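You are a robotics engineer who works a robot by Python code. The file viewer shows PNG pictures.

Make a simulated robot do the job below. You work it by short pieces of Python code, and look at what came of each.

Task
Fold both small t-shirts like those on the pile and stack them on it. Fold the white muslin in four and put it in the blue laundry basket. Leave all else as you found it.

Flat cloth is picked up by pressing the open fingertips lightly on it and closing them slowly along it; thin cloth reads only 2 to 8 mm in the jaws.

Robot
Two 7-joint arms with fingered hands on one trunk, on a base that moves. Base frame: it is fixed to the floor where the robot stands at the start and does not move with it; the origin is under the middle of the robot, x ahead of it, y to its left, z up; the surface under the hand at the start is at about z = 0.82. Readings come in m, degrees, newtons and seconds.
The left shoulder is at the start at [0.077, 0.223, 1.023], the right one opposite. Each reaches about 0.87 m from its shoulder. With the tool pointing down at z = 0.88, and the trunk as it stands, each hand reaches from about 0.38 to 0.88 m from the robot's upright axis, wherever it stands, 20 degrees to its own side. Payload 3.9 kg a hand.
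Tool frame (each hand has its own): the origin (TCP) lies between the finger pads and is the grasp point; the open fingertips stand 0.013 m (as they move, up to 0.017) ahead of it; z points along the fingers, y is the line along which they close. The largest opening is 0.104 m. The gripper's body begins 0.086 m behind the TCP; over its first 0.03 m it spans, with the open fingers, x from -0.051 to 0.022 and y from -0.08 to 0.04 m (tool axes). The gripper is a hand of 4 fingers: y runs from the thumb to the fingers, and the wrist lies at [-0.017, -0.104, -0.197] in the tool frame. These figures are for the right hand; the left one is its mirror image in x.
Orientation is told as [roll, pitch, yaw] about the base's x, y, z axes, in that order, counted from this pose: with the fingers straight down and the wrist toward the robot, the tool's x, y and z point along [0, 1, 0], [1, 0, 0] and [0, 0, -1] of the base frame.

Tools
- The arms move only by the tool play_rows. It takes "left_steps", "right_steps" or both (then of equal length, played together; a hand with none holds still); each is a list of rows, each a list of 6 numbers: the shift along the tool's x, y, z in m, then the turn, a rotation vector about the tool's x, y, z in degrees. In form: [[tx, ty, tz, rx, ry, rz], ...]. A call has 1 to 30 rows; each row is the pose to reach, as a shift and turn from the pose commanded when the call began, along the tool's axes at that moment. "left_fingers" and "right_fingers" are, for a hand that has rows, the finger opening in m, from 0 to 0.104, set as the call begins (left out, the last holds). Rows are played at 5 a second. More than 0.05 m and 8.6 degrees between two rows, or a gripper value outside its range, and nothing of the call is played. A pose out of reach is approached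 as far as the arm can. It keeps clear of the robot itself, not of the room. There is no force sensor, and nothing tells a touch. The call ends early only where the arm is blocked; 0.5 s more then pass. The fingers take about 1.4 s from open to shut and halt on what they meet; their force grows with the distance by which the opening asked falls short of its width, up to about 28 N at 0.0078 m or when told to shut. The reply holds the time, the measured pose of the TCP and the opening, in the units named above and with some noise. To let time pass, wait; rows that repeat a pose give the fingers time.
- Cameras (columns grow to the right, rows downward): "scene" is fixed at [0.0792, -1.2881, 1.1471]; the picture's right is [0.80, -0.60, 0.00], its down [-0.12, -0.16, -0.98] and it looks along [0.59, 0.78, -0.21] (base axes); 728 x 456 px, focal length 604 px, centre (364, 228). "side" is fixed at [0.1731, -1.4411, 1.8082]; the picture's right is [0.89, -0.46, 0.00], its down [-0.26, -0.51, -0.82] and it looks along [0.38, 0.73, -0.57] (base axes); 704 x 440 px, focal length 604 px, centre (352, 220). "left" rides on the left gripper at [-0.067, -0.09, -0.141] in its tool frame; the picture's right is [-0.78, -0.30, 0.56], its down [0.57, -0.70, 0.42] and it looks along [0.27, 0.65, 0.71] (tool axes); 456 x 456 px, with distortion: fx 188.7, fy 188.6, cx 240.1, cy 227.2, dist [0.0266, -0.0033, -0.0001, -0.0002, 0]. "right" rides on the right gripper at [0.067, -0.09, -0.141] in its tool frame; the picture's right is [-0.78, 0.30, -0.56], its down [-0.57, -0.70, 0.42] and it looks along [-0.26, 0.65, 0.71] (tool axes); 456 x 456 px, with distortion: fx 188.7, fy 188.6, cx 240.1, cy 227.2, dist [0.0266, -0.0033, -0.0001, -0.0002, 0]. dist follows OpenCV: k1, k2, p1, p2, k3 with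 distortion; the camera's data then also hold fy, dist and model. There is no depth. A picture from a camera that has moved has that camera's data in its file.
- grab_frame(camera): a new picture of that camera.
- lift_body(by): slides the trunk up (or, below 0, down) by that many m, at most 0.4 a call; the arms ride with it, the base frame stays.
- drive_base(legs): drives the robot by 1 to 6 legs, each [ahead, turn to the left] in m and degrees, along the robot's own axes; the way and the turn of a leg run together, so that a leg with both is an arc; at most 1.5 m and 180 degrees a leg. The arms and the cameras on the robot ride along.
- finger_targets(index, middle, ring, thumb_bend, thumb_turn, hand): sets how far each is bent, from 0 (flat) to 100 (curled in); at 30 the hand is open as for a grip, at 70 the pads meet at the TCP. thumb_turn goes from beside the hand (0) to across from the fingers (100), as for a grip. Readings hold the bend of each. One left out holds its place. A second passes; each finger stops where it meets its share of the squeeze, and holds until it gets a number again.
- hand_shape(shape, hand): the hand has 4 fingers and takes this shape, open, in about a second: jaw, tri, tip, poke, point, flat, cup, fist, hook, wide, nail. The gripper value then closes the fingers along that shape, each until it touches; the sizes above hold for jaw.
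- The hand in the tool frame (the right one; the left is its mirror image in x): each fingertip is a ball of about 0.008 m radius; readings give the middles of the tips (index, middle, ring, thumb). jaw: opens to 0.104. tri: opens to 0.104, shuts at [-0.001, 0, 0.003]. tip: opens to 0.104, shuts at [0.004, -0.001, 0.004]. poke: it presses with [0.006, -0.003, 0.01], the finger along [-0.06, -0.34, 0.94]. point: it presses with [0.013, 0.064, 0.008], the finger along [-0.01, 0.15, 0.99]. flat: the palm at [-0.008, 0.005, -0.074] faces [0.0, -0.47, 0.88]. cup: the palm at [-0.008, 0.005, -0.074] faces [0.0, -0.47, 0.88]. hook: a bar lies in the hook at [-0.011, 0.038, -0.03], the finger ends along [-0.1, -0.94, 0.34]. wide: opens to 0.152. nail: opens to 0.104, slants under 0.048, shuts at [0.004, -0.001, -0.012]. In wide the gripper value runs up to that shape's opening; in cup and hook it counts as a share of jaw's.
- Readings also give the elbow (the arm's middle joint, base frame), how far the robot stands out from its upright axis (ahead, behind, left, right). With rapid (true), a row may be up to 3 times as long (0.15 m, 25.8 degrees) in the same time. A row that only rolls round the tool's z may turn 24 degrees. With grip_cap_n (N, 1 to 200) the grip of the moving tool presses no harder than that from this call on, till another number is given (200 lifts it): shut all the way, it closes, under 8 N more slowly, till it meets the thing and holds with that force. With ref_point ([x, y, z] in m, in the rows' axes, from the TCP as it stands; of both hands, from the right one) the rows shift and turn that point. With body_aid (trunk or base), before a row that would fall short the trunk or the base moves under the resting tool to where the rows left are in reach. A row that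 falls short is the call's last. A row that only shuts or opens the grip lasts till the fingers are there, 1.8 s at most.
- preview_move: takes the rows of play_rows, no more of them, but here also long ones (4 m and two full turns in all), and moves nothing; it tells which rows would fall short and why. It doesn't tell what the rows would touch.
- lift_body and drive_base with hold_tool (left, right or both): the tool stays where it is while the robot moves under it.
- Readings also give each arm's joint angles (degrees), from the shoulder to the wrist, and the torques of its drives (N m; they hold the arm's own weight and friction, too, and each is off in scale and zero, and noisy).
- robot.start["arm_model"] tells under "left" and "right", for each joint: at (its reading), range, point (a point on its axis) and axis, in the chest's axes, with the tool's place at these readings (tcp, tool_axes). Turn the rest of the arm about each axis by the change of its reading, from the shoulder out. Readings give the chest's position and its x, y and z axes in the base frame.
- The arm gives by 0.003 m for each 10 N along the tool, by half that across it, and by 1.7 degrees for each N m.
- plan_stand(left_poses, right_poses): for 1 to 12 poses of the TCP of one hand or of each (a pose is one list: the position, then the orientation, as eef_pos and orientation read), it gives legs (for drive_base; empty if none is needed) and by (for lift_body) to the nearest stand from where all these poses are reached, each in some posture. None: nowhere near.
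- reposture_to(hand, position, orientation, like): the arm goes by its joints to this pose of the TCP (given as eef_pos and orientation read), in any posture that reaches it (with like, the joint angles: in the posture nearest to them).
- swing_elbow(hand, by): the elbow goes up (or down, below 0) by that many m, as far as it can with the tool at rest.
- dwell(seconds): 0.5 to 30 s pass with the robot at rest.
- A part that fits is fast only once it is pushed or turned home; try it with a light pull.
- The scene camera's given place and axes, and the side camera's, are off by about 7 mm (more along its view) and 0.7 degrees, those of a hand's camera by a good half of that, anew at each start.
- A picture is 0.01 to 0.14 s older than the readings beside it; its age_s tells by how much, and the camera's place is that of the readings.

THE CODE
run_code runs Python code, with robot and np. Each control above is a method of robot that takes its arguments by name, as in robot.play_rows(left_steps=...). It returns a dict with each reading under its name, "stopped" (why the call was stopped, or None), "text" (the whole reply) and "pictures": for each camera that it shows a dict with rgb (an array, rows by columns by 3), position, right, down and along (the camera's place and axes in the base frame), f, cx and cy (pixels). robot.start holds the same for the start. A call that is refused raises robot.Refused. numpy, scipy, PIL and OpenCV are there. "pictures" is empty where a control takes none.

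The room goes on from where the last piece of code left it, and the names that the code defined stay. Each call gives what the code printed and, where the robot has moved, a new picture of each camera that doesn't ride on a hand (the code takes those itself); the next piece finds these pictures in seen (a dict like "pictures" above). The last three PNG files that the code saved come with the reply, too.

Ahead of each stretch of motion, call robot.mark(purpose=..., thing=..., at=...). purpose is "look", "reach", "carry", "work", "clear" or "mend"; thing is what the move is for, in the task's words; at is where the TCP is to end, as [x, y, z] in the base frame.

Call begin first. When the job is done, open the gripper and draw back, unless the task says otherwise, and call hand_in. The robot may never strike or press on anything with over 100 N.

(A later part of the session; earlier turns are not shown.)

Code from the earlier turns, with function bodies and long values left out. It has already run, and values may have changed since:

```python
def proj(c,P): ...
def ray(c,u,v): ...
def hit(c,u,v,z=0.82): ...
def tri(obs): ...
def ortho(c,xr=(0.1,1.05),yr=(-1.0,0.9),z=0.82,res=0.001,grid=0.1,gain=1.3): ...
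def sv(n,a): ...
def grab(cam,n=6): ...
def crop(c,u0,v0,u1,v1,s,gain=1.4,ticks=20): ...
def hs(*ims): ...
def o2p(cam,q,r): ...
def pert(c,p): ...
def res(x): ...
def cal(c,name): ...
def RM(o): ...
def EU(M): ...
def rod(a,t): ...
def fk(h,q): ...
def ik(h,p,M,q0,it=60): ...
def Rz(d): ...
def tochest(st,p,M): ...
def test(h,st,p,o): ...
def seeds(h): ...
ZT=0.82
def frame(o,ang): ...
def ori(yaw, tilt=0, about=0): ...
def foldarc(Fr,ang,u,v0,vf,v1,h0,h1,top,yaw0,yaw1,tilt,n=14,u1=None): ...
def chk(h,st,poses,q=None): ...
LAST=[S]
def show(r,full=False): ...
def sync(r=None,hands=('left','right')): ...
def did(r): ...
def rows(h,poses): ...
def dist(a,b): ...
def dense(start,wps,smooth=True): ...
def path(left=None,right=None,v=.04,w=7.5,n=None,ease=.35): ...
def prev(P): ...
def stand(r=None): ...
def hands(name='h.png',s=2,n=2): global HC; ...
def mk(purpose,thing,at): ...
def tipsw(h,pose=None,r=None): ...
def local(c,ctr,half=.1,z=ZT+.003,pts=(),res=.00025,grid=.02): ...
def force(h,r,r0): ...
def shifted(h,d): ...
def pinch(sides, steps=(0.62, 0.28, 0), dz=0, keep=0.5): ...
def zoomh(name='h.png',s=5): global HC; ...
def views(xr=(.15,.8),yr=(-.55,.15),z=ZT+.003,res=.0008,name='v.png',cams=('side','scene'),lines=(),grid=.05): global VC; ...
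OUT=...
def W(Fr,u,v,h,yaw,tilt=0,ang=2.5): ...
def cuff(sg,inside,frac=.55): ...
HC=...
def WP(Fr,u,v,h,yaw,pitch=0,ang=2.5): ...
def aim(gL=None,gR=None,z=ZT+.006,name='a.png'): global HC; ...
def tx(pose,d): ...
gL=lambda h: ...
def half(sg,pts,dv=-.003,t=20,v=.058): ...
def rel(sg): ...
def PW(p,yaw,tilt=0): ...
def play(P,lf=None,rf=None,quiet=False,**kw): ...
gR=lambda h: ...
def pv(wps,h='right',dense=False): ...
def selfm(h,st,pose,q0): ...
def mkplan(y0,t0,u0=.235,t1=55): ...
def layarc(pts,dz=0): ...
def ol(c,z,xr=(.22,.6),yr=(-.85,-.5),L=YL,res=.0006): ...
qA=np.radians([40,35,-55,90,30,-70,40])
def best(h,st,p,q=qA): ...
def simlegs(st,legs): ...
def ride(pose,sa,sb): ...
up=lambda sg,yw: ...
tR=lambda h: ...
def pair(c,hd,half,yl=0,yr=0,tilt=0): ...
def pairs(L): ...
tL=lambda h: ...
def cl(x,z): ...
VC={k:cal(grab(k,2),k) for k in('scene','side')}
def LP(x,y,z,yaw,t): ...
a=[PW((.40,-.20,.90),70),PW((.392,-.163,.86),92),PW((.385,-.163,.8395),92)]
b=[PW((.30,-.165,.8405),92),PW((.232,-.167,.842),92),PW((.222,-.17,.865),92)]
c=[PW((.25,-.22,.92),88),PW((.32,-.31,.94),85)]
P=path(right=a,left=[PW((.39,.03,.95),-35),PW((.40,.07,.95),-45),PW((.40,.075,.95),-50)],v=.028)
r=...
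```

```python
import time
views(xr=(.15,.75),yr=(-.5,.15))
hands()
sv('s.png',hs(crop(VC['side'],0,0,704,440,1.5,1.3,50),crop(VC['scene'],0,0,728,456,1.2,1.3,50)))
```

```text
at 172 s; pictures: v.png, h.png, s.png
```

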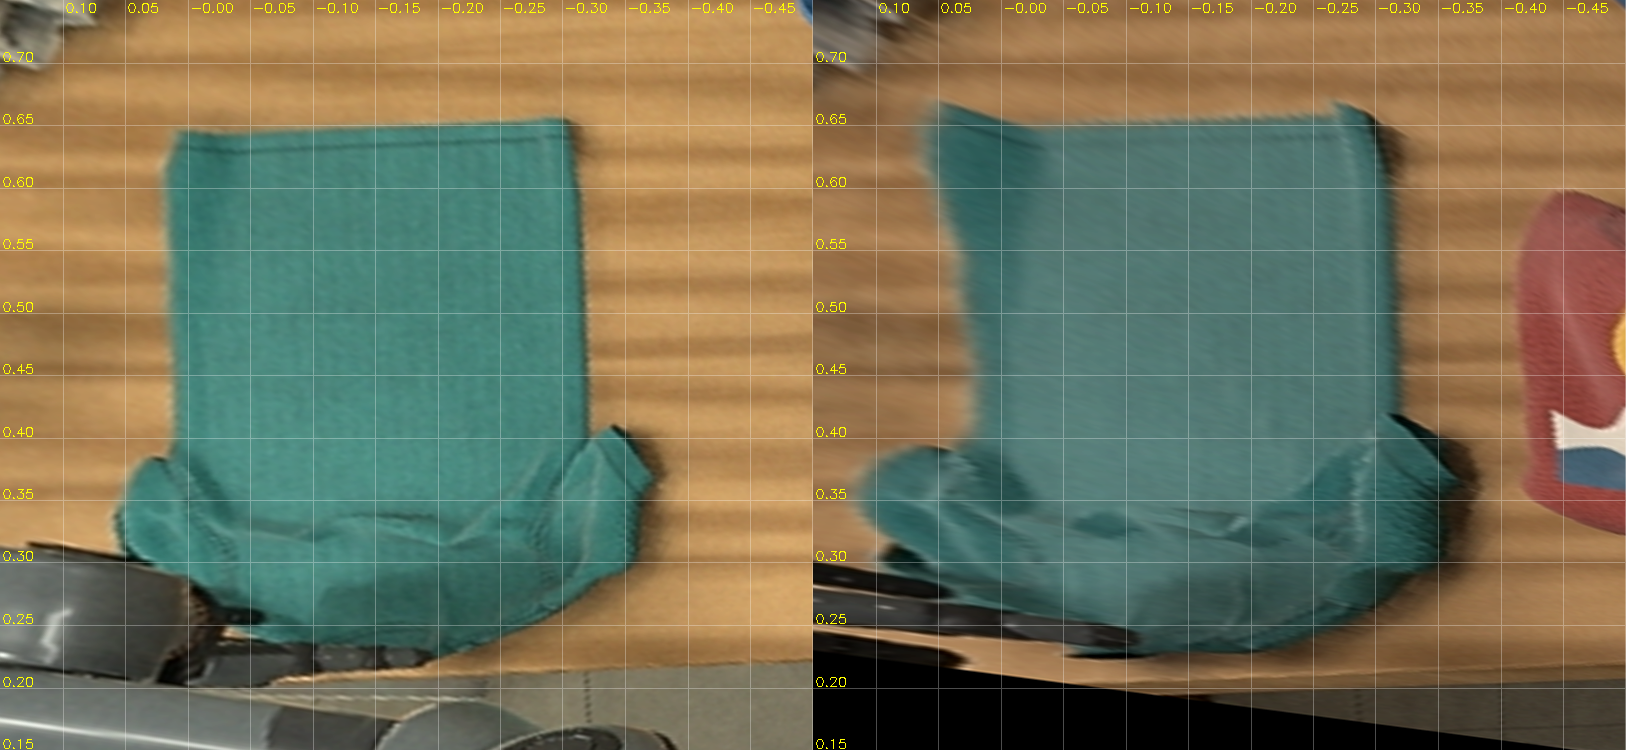

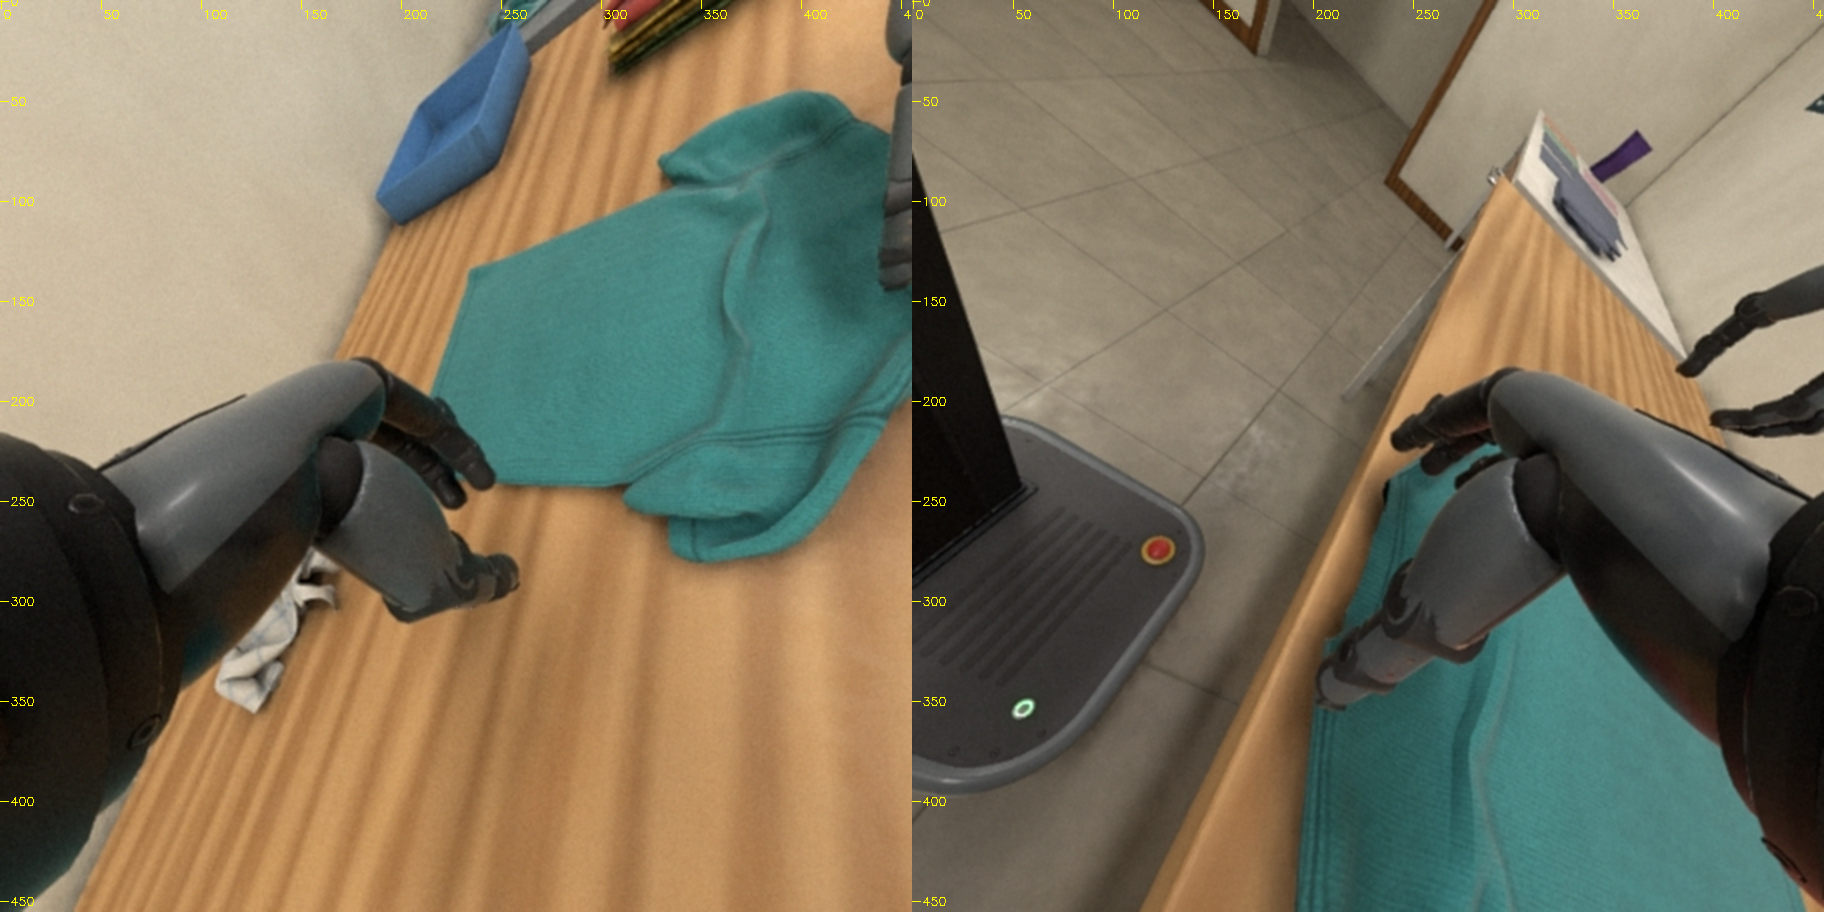

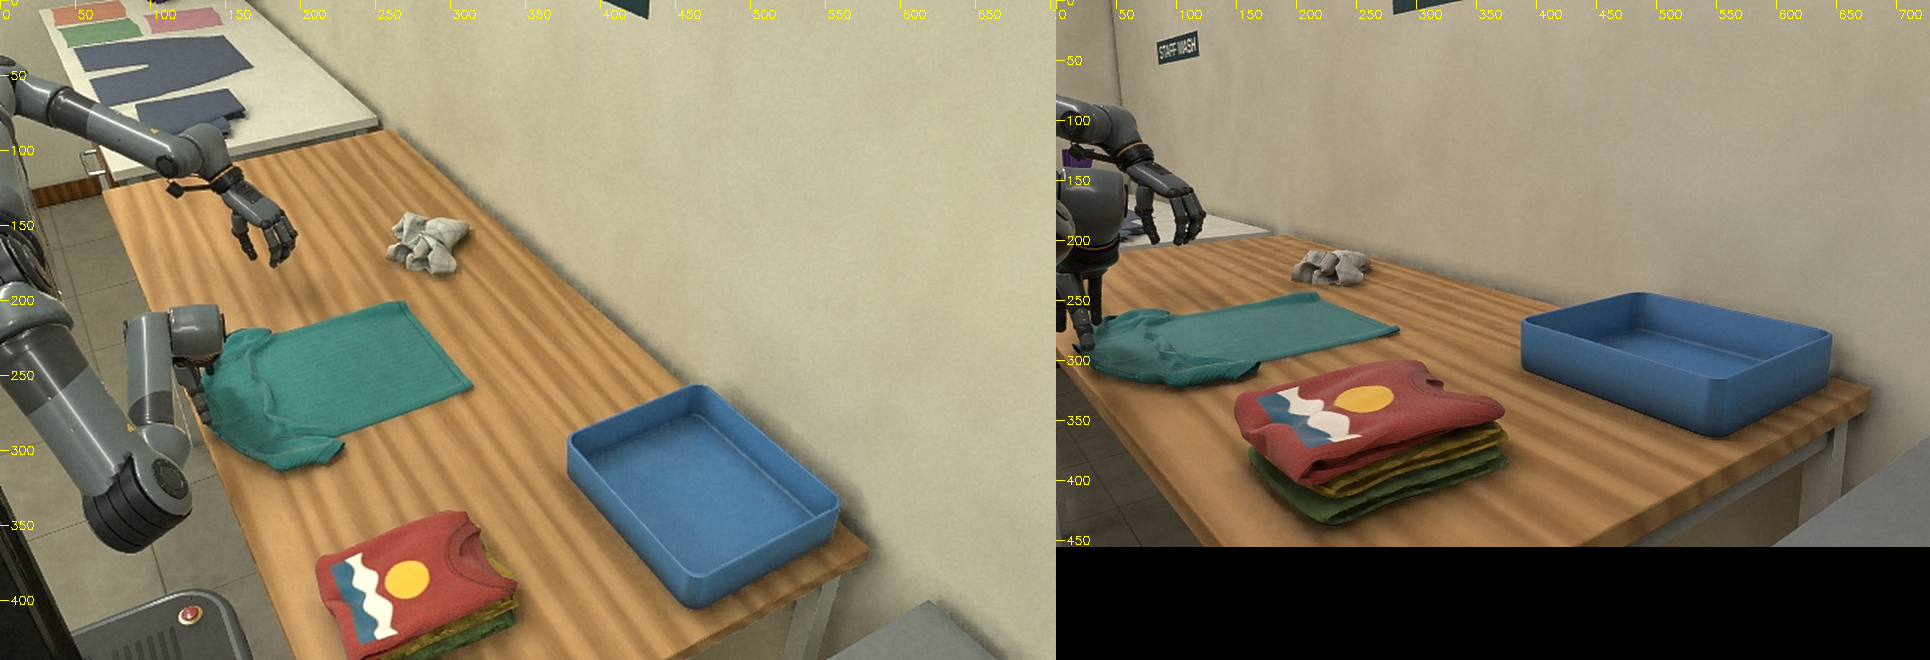

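```python
VC={k:cal(grab(k,8),k) for k in('side','scene')}
HC={k:grab(k,4) for k in('left','right')}
sv('z1.png',hs(crop(VC['side'],120,190,330,330,7,1.4,20)))
sv('z2.png',hs(crop(VC['scene'],0,230,300,340,6,1.7,20)))
sv('z3.png',hs(crop(HC['left'],280,30,456,300,4,1.4,20),ortho(HC['left'],(.15,.55),(-.45,.15),ZT+.008,.0006,.05)))
print(OUT)
```

```text
[(0, -0.166), (0.263, -0.168), (0.248, -0.2065), (0.337, -0.261), (0.448, -0.053), (0.448, 0.053), (0.337, 0.261), (0.248, 0.2065), (0.263, 0.168), (0, 0.166), (0, -0.166)]
at 175 s; pictures: z1.png, z2.png, z3.png
```

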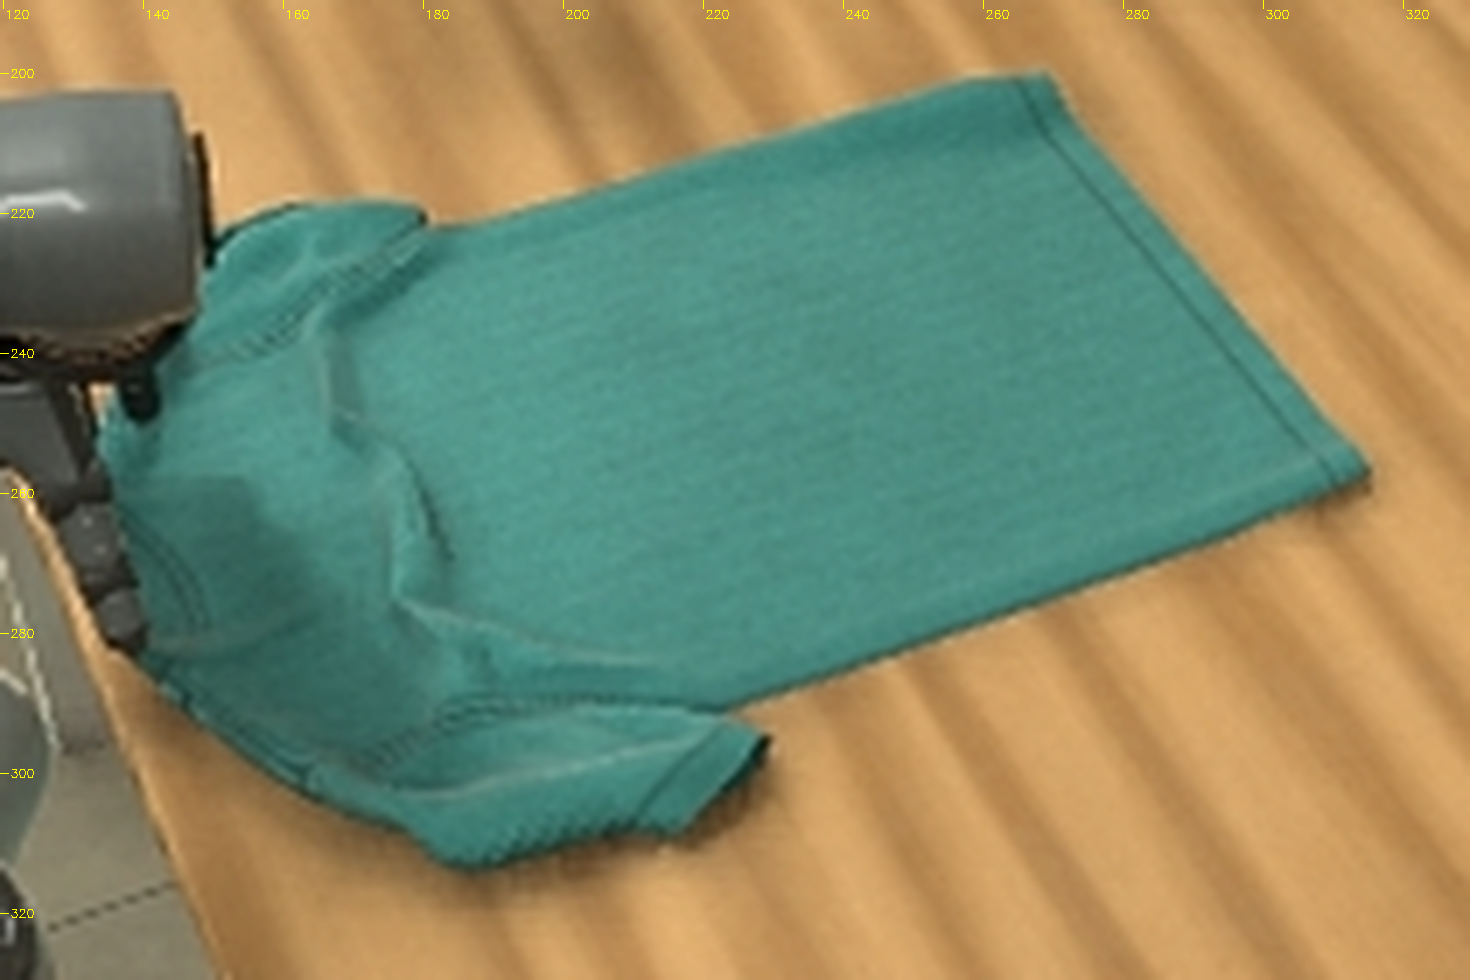

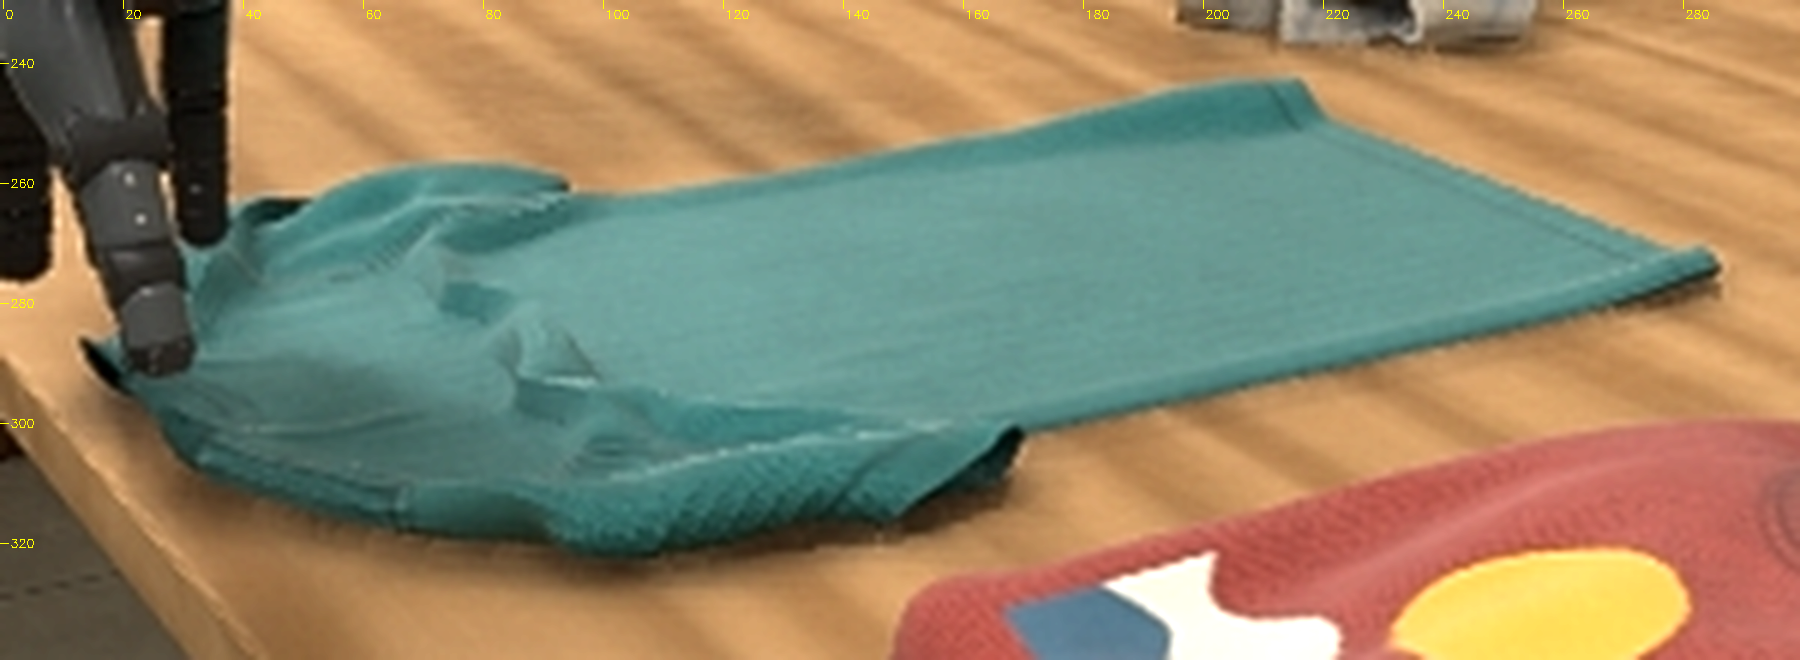

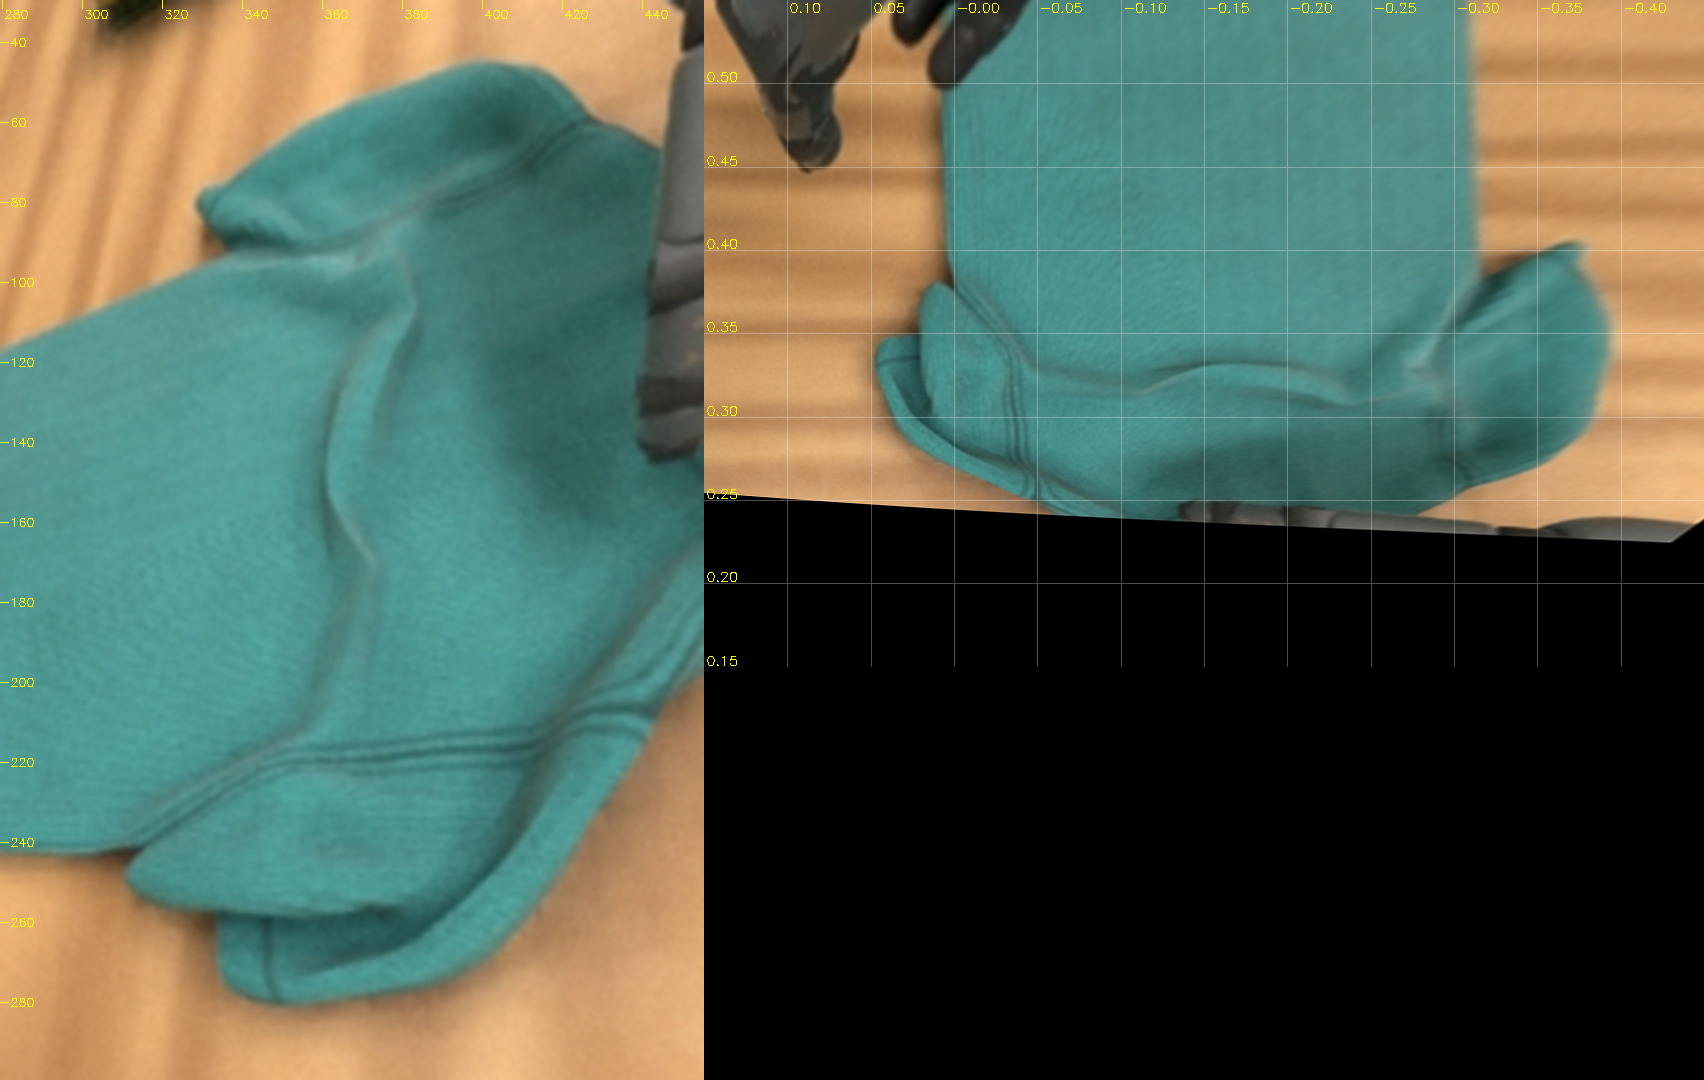

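```python
import linecache
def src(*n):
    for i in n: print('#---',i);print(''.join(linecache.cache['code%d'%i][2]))
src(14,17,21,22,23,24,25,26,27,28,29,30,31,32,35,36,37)
```

```text
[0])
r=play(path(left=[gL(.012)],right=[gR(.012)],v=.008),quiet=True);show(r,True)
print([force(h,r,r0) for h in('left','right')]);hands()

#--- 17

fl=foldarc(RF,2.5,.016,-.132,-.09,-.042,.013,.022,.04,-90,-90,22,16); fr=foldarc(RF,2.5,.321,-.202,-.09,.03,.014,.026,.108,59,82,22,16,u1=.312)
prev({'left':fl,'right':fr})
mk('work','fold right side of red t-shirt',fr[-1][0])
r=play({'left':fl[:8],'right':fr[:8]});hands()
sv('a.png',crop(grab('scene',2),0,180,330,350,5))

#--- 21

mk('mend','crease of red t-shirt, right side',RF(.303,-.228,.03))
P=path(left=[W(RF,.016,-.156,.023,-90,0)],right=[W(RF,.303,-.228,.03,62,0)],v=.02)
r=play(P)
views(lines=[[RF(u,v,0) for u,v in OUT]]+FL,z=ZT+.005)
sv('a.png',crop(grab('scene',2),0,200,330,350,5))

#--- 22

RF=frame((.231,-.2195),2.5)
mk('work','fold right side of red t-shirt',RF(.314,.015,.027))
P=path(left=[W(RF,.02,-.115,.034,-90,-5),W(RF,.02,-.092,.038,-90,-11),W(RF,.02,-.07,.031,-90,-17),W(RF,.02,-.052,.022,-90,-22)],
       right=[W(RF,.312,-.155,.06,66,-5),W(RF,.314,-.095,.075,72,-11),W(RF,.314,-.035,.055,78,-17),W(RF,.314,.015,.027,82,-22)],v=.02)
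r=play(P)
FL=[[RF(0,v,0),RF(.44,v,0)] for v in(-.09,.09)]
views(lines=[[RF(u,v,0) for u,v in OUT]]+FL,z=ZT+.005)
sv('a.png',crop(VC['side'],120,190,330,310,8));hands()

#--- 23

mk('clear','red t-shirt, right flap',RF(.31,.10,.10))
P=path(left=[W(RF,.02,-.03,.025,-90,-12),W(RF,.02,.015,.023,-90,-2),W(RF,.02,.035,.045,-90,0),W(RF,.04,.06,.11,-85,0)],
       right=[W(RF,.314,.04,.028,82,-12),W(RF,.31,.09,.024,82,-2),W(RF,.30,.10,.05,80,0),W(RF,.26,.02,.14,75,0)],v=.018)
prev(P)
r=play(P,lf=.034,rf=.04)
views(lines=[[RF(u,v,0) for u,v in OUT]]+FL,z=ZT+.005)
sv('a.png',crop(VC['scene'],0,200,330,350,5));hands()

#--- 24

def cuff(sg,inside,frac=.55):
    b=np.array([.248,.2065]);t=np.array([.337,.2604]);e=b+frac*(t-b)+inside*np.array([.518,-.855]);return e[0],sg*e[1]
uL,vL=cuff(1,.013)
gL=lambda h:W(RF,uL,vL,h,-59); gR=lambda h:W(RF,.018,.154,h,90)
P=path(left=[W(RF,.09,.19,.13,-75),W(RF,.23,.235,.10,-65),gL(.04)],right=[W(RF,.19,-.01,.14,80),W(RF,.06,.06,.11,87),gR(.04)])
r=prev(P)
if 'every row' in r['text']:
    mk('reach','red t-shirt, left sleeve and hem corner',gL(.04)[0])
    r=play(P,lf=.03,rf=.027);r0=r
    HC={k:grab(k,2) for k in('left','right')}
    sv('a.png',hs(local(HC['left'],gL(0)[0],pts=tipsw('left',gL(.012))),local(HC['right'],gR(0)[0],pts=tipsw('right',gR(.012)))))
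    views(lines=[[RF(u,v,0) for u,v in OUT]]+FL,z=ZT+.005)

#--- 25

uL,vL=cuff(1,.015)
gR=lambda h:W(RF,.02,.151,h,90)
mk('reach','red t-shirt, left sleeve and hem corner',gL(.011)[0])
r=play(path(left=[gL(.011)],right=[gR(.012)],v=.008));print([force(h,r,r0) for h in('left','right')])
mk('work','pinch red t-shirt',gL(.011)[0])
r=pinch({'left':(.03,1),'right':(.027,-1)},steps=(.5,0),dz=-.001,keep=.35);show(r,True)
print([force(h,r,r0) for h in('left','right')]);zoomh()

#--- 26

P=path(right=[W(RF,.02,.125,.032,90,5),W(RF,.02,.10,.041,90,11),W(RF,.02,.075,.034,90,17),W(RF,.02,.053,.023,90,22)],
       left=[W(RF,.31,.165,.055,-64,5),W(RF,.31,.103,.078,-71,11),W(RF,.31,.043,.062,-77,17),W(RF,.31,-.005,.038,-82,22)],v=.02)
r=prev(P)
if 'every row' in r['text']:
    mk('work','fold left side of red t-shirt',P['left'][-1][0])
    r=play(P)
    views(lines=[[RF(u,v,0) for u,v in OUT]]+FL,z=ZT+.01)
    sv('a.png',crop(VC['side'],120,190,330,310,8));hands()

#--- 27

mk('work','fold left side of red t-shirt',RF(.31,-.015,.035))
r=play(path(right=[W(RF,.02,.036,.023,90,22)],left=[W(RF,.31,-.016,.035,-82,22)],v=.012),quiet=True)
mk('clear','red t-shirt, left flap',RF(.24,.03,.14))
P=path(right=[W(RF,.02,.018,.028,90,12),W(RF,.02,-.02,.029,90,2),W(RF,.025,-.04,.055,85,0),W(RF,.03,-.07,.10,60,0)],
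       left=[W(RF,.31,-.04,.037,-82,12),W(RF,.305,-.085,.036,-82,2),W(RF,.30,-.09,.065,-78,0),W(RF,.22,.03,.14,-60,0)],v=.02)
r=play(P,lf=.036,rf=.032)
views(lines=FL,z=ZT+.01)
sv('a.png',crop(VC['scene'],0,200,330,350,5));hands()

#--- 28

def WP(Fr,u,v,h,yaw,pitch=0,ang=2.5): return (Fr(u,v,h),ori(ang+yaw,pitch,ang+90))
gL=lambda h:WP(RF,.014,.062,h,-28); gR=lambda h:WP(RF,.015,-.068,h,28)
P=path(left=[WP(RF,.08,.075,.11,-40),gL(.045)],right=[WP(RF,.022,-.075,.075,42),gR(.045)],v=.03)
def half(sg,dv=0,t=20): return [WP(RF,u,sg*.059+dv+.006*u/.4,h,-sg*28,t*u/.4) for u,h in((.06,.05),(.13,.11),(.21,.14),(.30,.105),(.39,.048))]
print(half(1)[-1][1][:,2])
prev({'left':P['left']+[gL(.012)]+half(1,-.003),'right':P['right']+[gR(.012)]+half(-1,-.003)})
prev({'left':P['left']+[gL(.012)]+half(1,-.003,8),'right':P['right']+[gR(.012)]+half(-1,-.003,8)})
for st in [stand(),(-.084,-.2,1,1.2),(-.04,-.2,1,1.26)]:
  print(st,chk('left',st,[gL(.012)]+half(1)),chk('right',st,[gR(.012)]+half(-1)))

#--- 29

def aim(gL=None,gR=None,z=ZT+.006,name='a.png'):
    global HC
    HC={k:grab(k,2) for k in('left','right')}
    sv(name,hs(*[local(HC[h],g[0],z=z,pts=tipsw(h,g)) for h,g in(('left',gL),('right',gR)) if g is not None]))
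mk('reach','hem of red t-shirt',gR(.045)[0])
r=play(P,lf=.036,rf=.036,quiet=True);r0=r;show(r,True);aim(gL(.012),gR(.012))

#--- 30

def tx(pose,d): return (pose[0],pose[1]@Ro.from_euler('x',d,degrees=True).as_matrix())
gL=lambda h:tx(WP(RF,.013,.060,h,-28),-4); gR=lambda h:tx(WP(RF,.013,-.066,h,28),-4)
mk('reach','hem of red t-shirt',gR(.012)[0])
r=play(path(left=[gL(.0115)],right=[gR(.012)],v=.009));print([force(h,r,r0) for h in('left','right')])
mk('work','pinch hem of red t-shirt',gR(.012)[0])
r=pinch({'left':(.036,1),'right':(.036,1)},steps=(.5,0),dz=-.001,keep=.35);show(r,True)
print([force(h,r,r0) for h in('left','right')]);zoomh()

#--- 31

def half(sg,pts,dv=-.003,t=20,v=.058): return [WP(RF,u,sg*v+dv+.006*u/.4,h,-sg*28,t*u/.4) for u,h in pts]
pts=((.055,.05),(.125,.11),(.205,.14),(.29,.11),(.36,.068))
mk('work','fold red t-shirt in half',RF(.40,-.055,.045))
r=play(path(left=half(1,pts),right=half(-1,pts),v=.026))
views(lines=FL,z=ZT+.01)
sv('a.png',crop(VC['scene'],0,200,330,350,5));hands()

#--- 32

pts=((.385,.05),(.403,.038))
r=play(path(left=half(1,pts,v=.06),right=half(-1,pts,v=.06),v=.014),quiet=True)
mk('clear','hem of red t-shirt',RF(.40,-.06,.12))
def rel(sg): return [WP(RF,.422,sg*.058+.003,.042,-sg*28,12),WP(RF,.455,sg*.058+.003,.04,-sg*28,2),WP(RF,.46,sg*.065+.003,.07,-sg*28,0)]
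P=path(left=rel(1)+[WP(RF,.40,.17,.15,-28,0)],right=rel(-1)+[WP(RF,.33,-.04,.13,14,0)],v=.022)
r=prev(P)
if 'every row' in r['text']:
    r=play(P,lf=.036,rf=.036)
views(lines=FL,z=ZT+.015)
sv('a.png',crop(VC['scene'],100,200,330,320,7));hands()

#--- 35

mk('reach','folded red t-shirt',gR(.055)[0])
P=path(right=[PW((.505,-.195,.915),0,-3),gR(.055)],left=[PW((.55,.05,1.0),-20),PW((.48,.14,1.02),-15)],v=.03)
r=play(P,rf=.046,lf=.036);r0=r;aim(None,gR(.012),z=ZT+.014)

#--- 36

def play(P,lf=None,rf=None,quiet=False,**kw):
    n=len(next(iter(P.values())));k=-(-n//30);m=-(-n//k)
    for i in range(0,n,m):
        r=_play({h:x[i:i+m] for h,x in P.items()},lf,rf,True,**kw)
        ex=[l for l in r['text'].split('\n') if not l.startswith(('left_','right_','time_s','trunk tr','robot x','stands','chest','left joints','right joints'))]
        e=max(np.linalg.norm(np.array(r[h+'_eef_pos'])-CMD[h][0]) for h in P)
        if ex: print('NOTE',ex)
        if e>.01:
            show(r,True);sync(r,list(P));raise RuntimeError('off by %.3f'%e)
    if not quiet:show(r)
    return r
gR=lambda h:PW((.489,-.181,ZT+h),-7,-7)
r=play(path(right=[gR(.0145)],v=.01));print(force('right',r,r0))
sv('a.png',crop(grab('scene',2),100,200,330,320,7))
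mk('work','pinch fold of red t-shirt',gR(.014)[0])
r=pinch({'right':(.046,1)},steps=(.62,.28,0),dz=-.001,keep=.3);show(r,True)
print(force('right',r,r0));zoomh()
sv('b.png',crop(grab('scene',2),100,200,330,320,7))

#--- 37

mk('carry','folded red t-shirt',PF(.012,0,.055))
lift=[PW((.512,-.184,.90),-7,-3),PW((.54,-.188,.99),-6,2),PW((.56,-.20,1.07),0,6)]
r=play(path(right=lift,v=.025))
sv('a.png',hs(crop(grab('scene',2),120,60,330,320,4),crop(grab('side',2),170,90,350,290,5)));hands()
at 175 s; pictures: none, as the robot has not moved
```

```python
TF=frame((.669,-.152),2.2)
def sidefold(sg):
    # sg=-1 right side (left hand at hem, right hand at sleeve)
    hem=[W(TF,-.022,sg*v,h,sg*90,sg*t,2.2) for v,h,t in((.145,.012,0),(.12,.033,5),(.095,.04,11),(.07,.032,17),(.045,.022,22),(-.02,.028,2))]
    slv=[W(TF,u,sg*v,h,-sg*y,sg*t,2.2) for u,v,h,y,t in((-.29,.19,.012,115,0),(-.30,.215,.03,112,0),(-.305,.155,.06,108,5),(-.305,.095,.075,104,11),(-.305,.035,.055,100,17),(-.305,-.015,.03,97,22),(-.305,-.08,.033,95,2))]
    return hem,slv
print(stand())
for st in [stand(),(0,-.176,1.4,1.264),(.03,-.175,1.4,1.264),(.05,-.175,1.4,1.264),(0,-.176,1.4,1.2),(.03,-.175,1.4,1.2),(0,-.176,1.4,1.15),(-.047,-.177,1.4,1.15)]:
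    h1,s1=sidefold(-1);h2,s2=sidefold(1)
    print(np.round(st,3),'|',chk('left',st,h1,qA.copy()),'|',chk('right',st,s1,qA.copy()),'|',chk('right',st,h2,qA.copy()),'|',chk('left',st,s2,qA.copy()))
print(best('left',stand(),PW((.63,-.15,.832),-55)),best('right',stand(),PW((.255,-.165,.832),92)))
show(LAST[0],True)
```

```text
(-0.047, -0.1768, np.float64(1.358063085038894), 1.2638)
[-0.047 -0.177  1.358  1.264] | bad6 mg15/j4@0 ez1.13 | bad0 mg22/j4@3 ez1.11 | bad6 mg14/j2@0 ez1.13 | bad0 mg21/j4@3 ez1.10
[ 0.    -0.176  1.4    1.264] | bad3 mg9/j4@1 ez1.12 | bad0 mg13/j4@3 ez1.09 | bad5 mg6/j4@1 ez1.12 | bad0 mg12/j4@3 ez1.09
[ 0.03  -0.175  1.4    1.264] | bad1 mg19/j2@0 ez1.10 | bad0 mg8/j4@3 ez1.07 | bad1 mg19/j2@0 ez1.11 | bad0 mg7/j4@3 ez1.07
[ 0.05  -0.175  1.4    1.264] | bad0 mg26/j2@0 ez1.09 | bad0 mg5/j4@3 ez1.06 | bad0 mg21/j2@0 ez1.09 | bad0 mg4/j4@3 ez1.06
[ 0.    -0.176  1.4    1.2  ] | bad1 mg22/j2@0 ez1.06 | bad0 mg8/j4@3 ez1.06 | bad1 mg20/j2@0 ez1.07 | bad0 mg7/j4@3 ez1.06
[ 0.03  -0.175  1.4    1.2  ] | bad0 mg29/j2@0 ez1.04 | bad0 mg2/j4@3 ez1.05 | bad0 mg26/j2@0 ez1.05 | bad0 mg1/j4@3 ez1.04
[ 0.    -0.176  1.4    1.15 ] | bad0 mg23/j2@0 ez1.02 | bad0 mg5/j4@3 ez1.05 | bad5 mg1/j4@1 ez1.11 | bad0 mg4/j4@3 ez1.04
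[-0.047 -0.177  1.4    1.15 ] | bad5 mg6/j4@1 ez1.07 | bad0 mg15/j4@3 ez1.07 | bad5 mg9/j4@1 ez1.07 | bad0 mg14/j4@3 ez1.06
45/j2/e58 14/j4/e130
t=168.7 stopped: None chest [-0.047 -0.177  1.264] base [-0.0473, -0.1785, 1.5]
left p=[0.4001, 0.0745, 0.9502] o=[0.1, -0.3, -49.7] w=0.0357 elbow=[0.06 0.34 1.26] err(mm)=[ 0.1 -0.5  0.2]
   q [10.5, 90.9, -32.8, 132.7, 78.4, -35.4, -5.5] 
   tau [9.26, 9.02, 12.05, 2.34, -0.94, 0.79, -0.05] 
   tips [[-0.0091, 0.0236, 0.0038], [0.0114, 0.025, 0.004], [0.0314, 0.0252, 0.0006], [0.0001, -0.0261, 0.0032]] [58.0, 56.0, 56.0, 56.0, 100.0]
right p=[0.2219, -0.171, 0.8651] o=[0.0, -0.1, 91.9] w=0.0943 elbow=[ 0.12 -0.6   1.08] err(mm)=[-0.1 -1.   0.1]
   q [15.1, 51.7, -66.9, 139.6, 39.5, -56.8, -12.4] 
   tau [6.65, 1.14, 3.71, 6.73, -0.31, 0.79, 0.06] 
   tips [[0.0122, 0.0587, 0.0018], [-0.0112, 0.0602, 0.0035], [-0.0343, 0.0594, -0.0004], [-0.0006, -0.0598, 0.0002]] [31.0, 30.0, 30.0, 36.0, 98.0]
at 175 s; pictures: none, as the robot has not moved
```

```python
a=dict(left=[PW((.50,-.05,.915),-53),PW((.585,-.145,.868),-56),PW((.595,-.152,.845),-56)],right=[PW((.235,-.169,.866),92),PW((.255,-.166,.858),92),PW((.26,-.165,.846),92)])
P=path(**a,v=.03)
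r=prev(P)
if 'every row' in r['text']:
    mk('mend','pleat in teal t-shirt',(.61,-.152,.832))
    r0=play(P,lf=.104,quiet=True)
    r=play(path(left=[PW((.597,-.152,.8325),-56)],right=[PW((.26,-.165,.8335),92)],v=.007),quiet=True)
    print([force(h,r,r0) for h in('left','right')])
    r=play(path(left=[PW((.617,-.151,.8325),-56)],right=[PW((.25,-.1655,.8335),92)],v=.006))
    print([force(h,r,r0) for h in('left','right')])
views(xr=(.15,.75),yr=(-.5,.15));hands()
sv('a.png',crop(VC['scene'],0,200,330,350,5))
```

```text
preview: every row is in reach
left fingertips at the last pose, as now bent (base frame): [[0.601, -0.177, 0.841], [0.618, -0.167, 0.841], [0.636, -0.155, 0.844], [0.581, -0.131, 0.842]]
right fingertips at the last pose, as now bent (base frame): [[0.246, -0.107, 0.844], [0.269, -0.105, 0.842], [0.293, -0.105, 0.846], [0.262, -0.225, 0.845]]
[array([0.8, 0.1, 0.2]), array([0.2, 0.1, 0.9])]
t=181.6 stopped: None chest [-0.047 -0.177  1.264] base [-0.0473, -0.1785, 1.5]
left p=[0.6163, -0.1513, 0.8325] o=[0.0, -0.2, -55.7] w=0.0962 elbow=[0.27 0.11 1.11] err(mm)=[-0.7 -0.3  0. ]
right p=[0.2499, -0.1669, 0.8336] o=[0.1, -0.1, 91.9] w=0.0943 elbow=[ 0.13 -0.59  1.07] err(mm)=[-0.1 -1.4  0.1]
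[array([ 0.3,  0.2, -0.7]), array([0.7, 0.1, 0.3])]
at 183 s; pictures: scene, side, v.png, h.png, a.png
```

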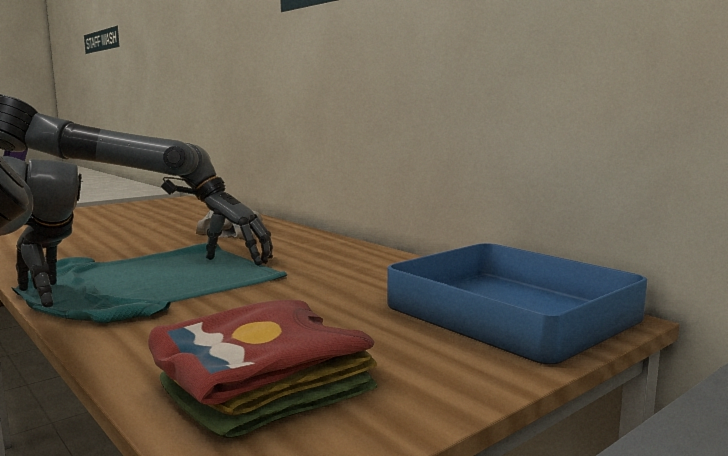

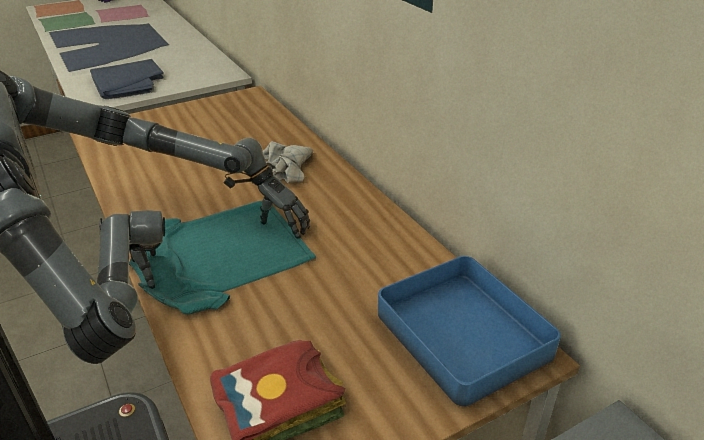

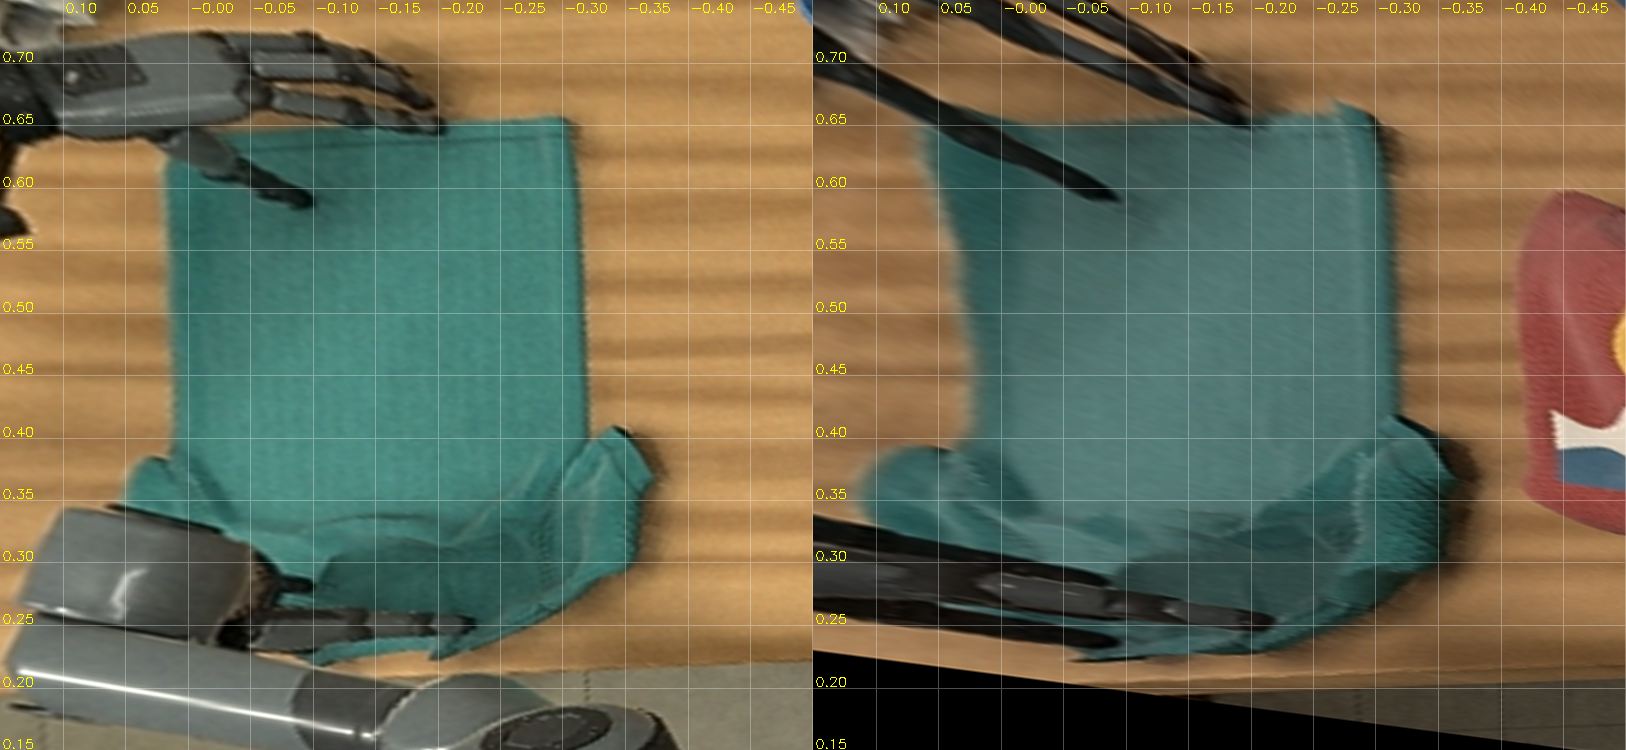

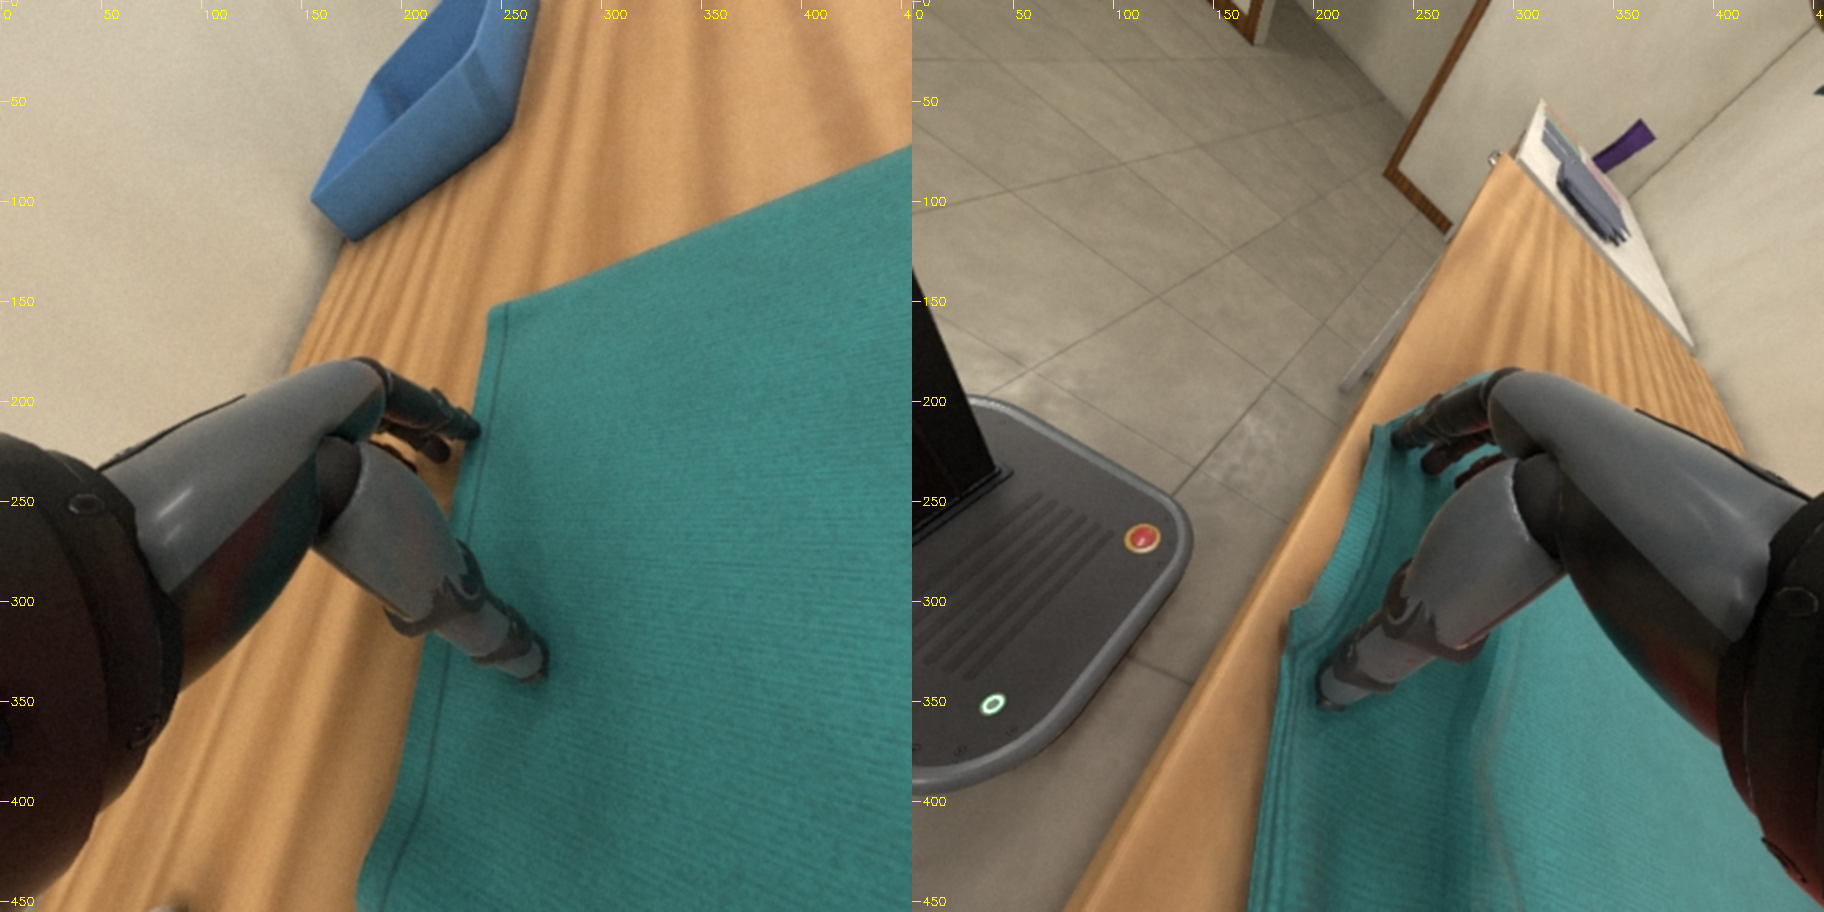

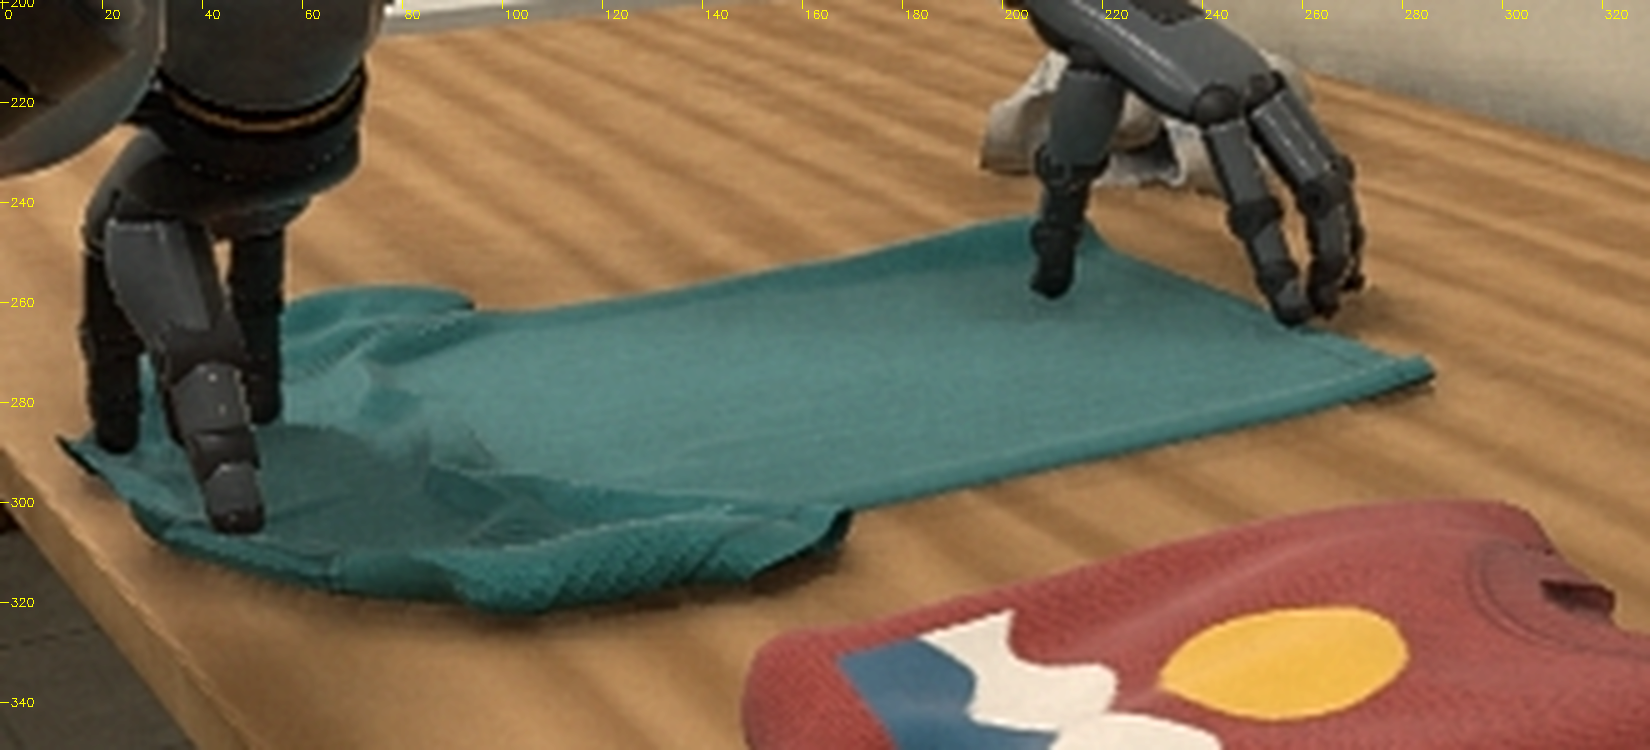

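```python
mk('mend','pleat in teal t-shirt',(.615,-.152,.829))
r=play(path(left=[PW((.60,-.152,.8325),-56,-1),PW((.597,-.152,.8283),-56,-1.5)],right=[PW((.256,-.165,.832),92,-1),PW((.256,-.165,.8295),92,-1.5)],v=.009),quiet=True)
F=[force(h,r,r0) for h in('left','right')];print(F)
```

```text
[array([0.3, 0.5, 3.5]), array([-0.3, -0. ,  3.5])]
at 183 s; pictures: scene, side
```

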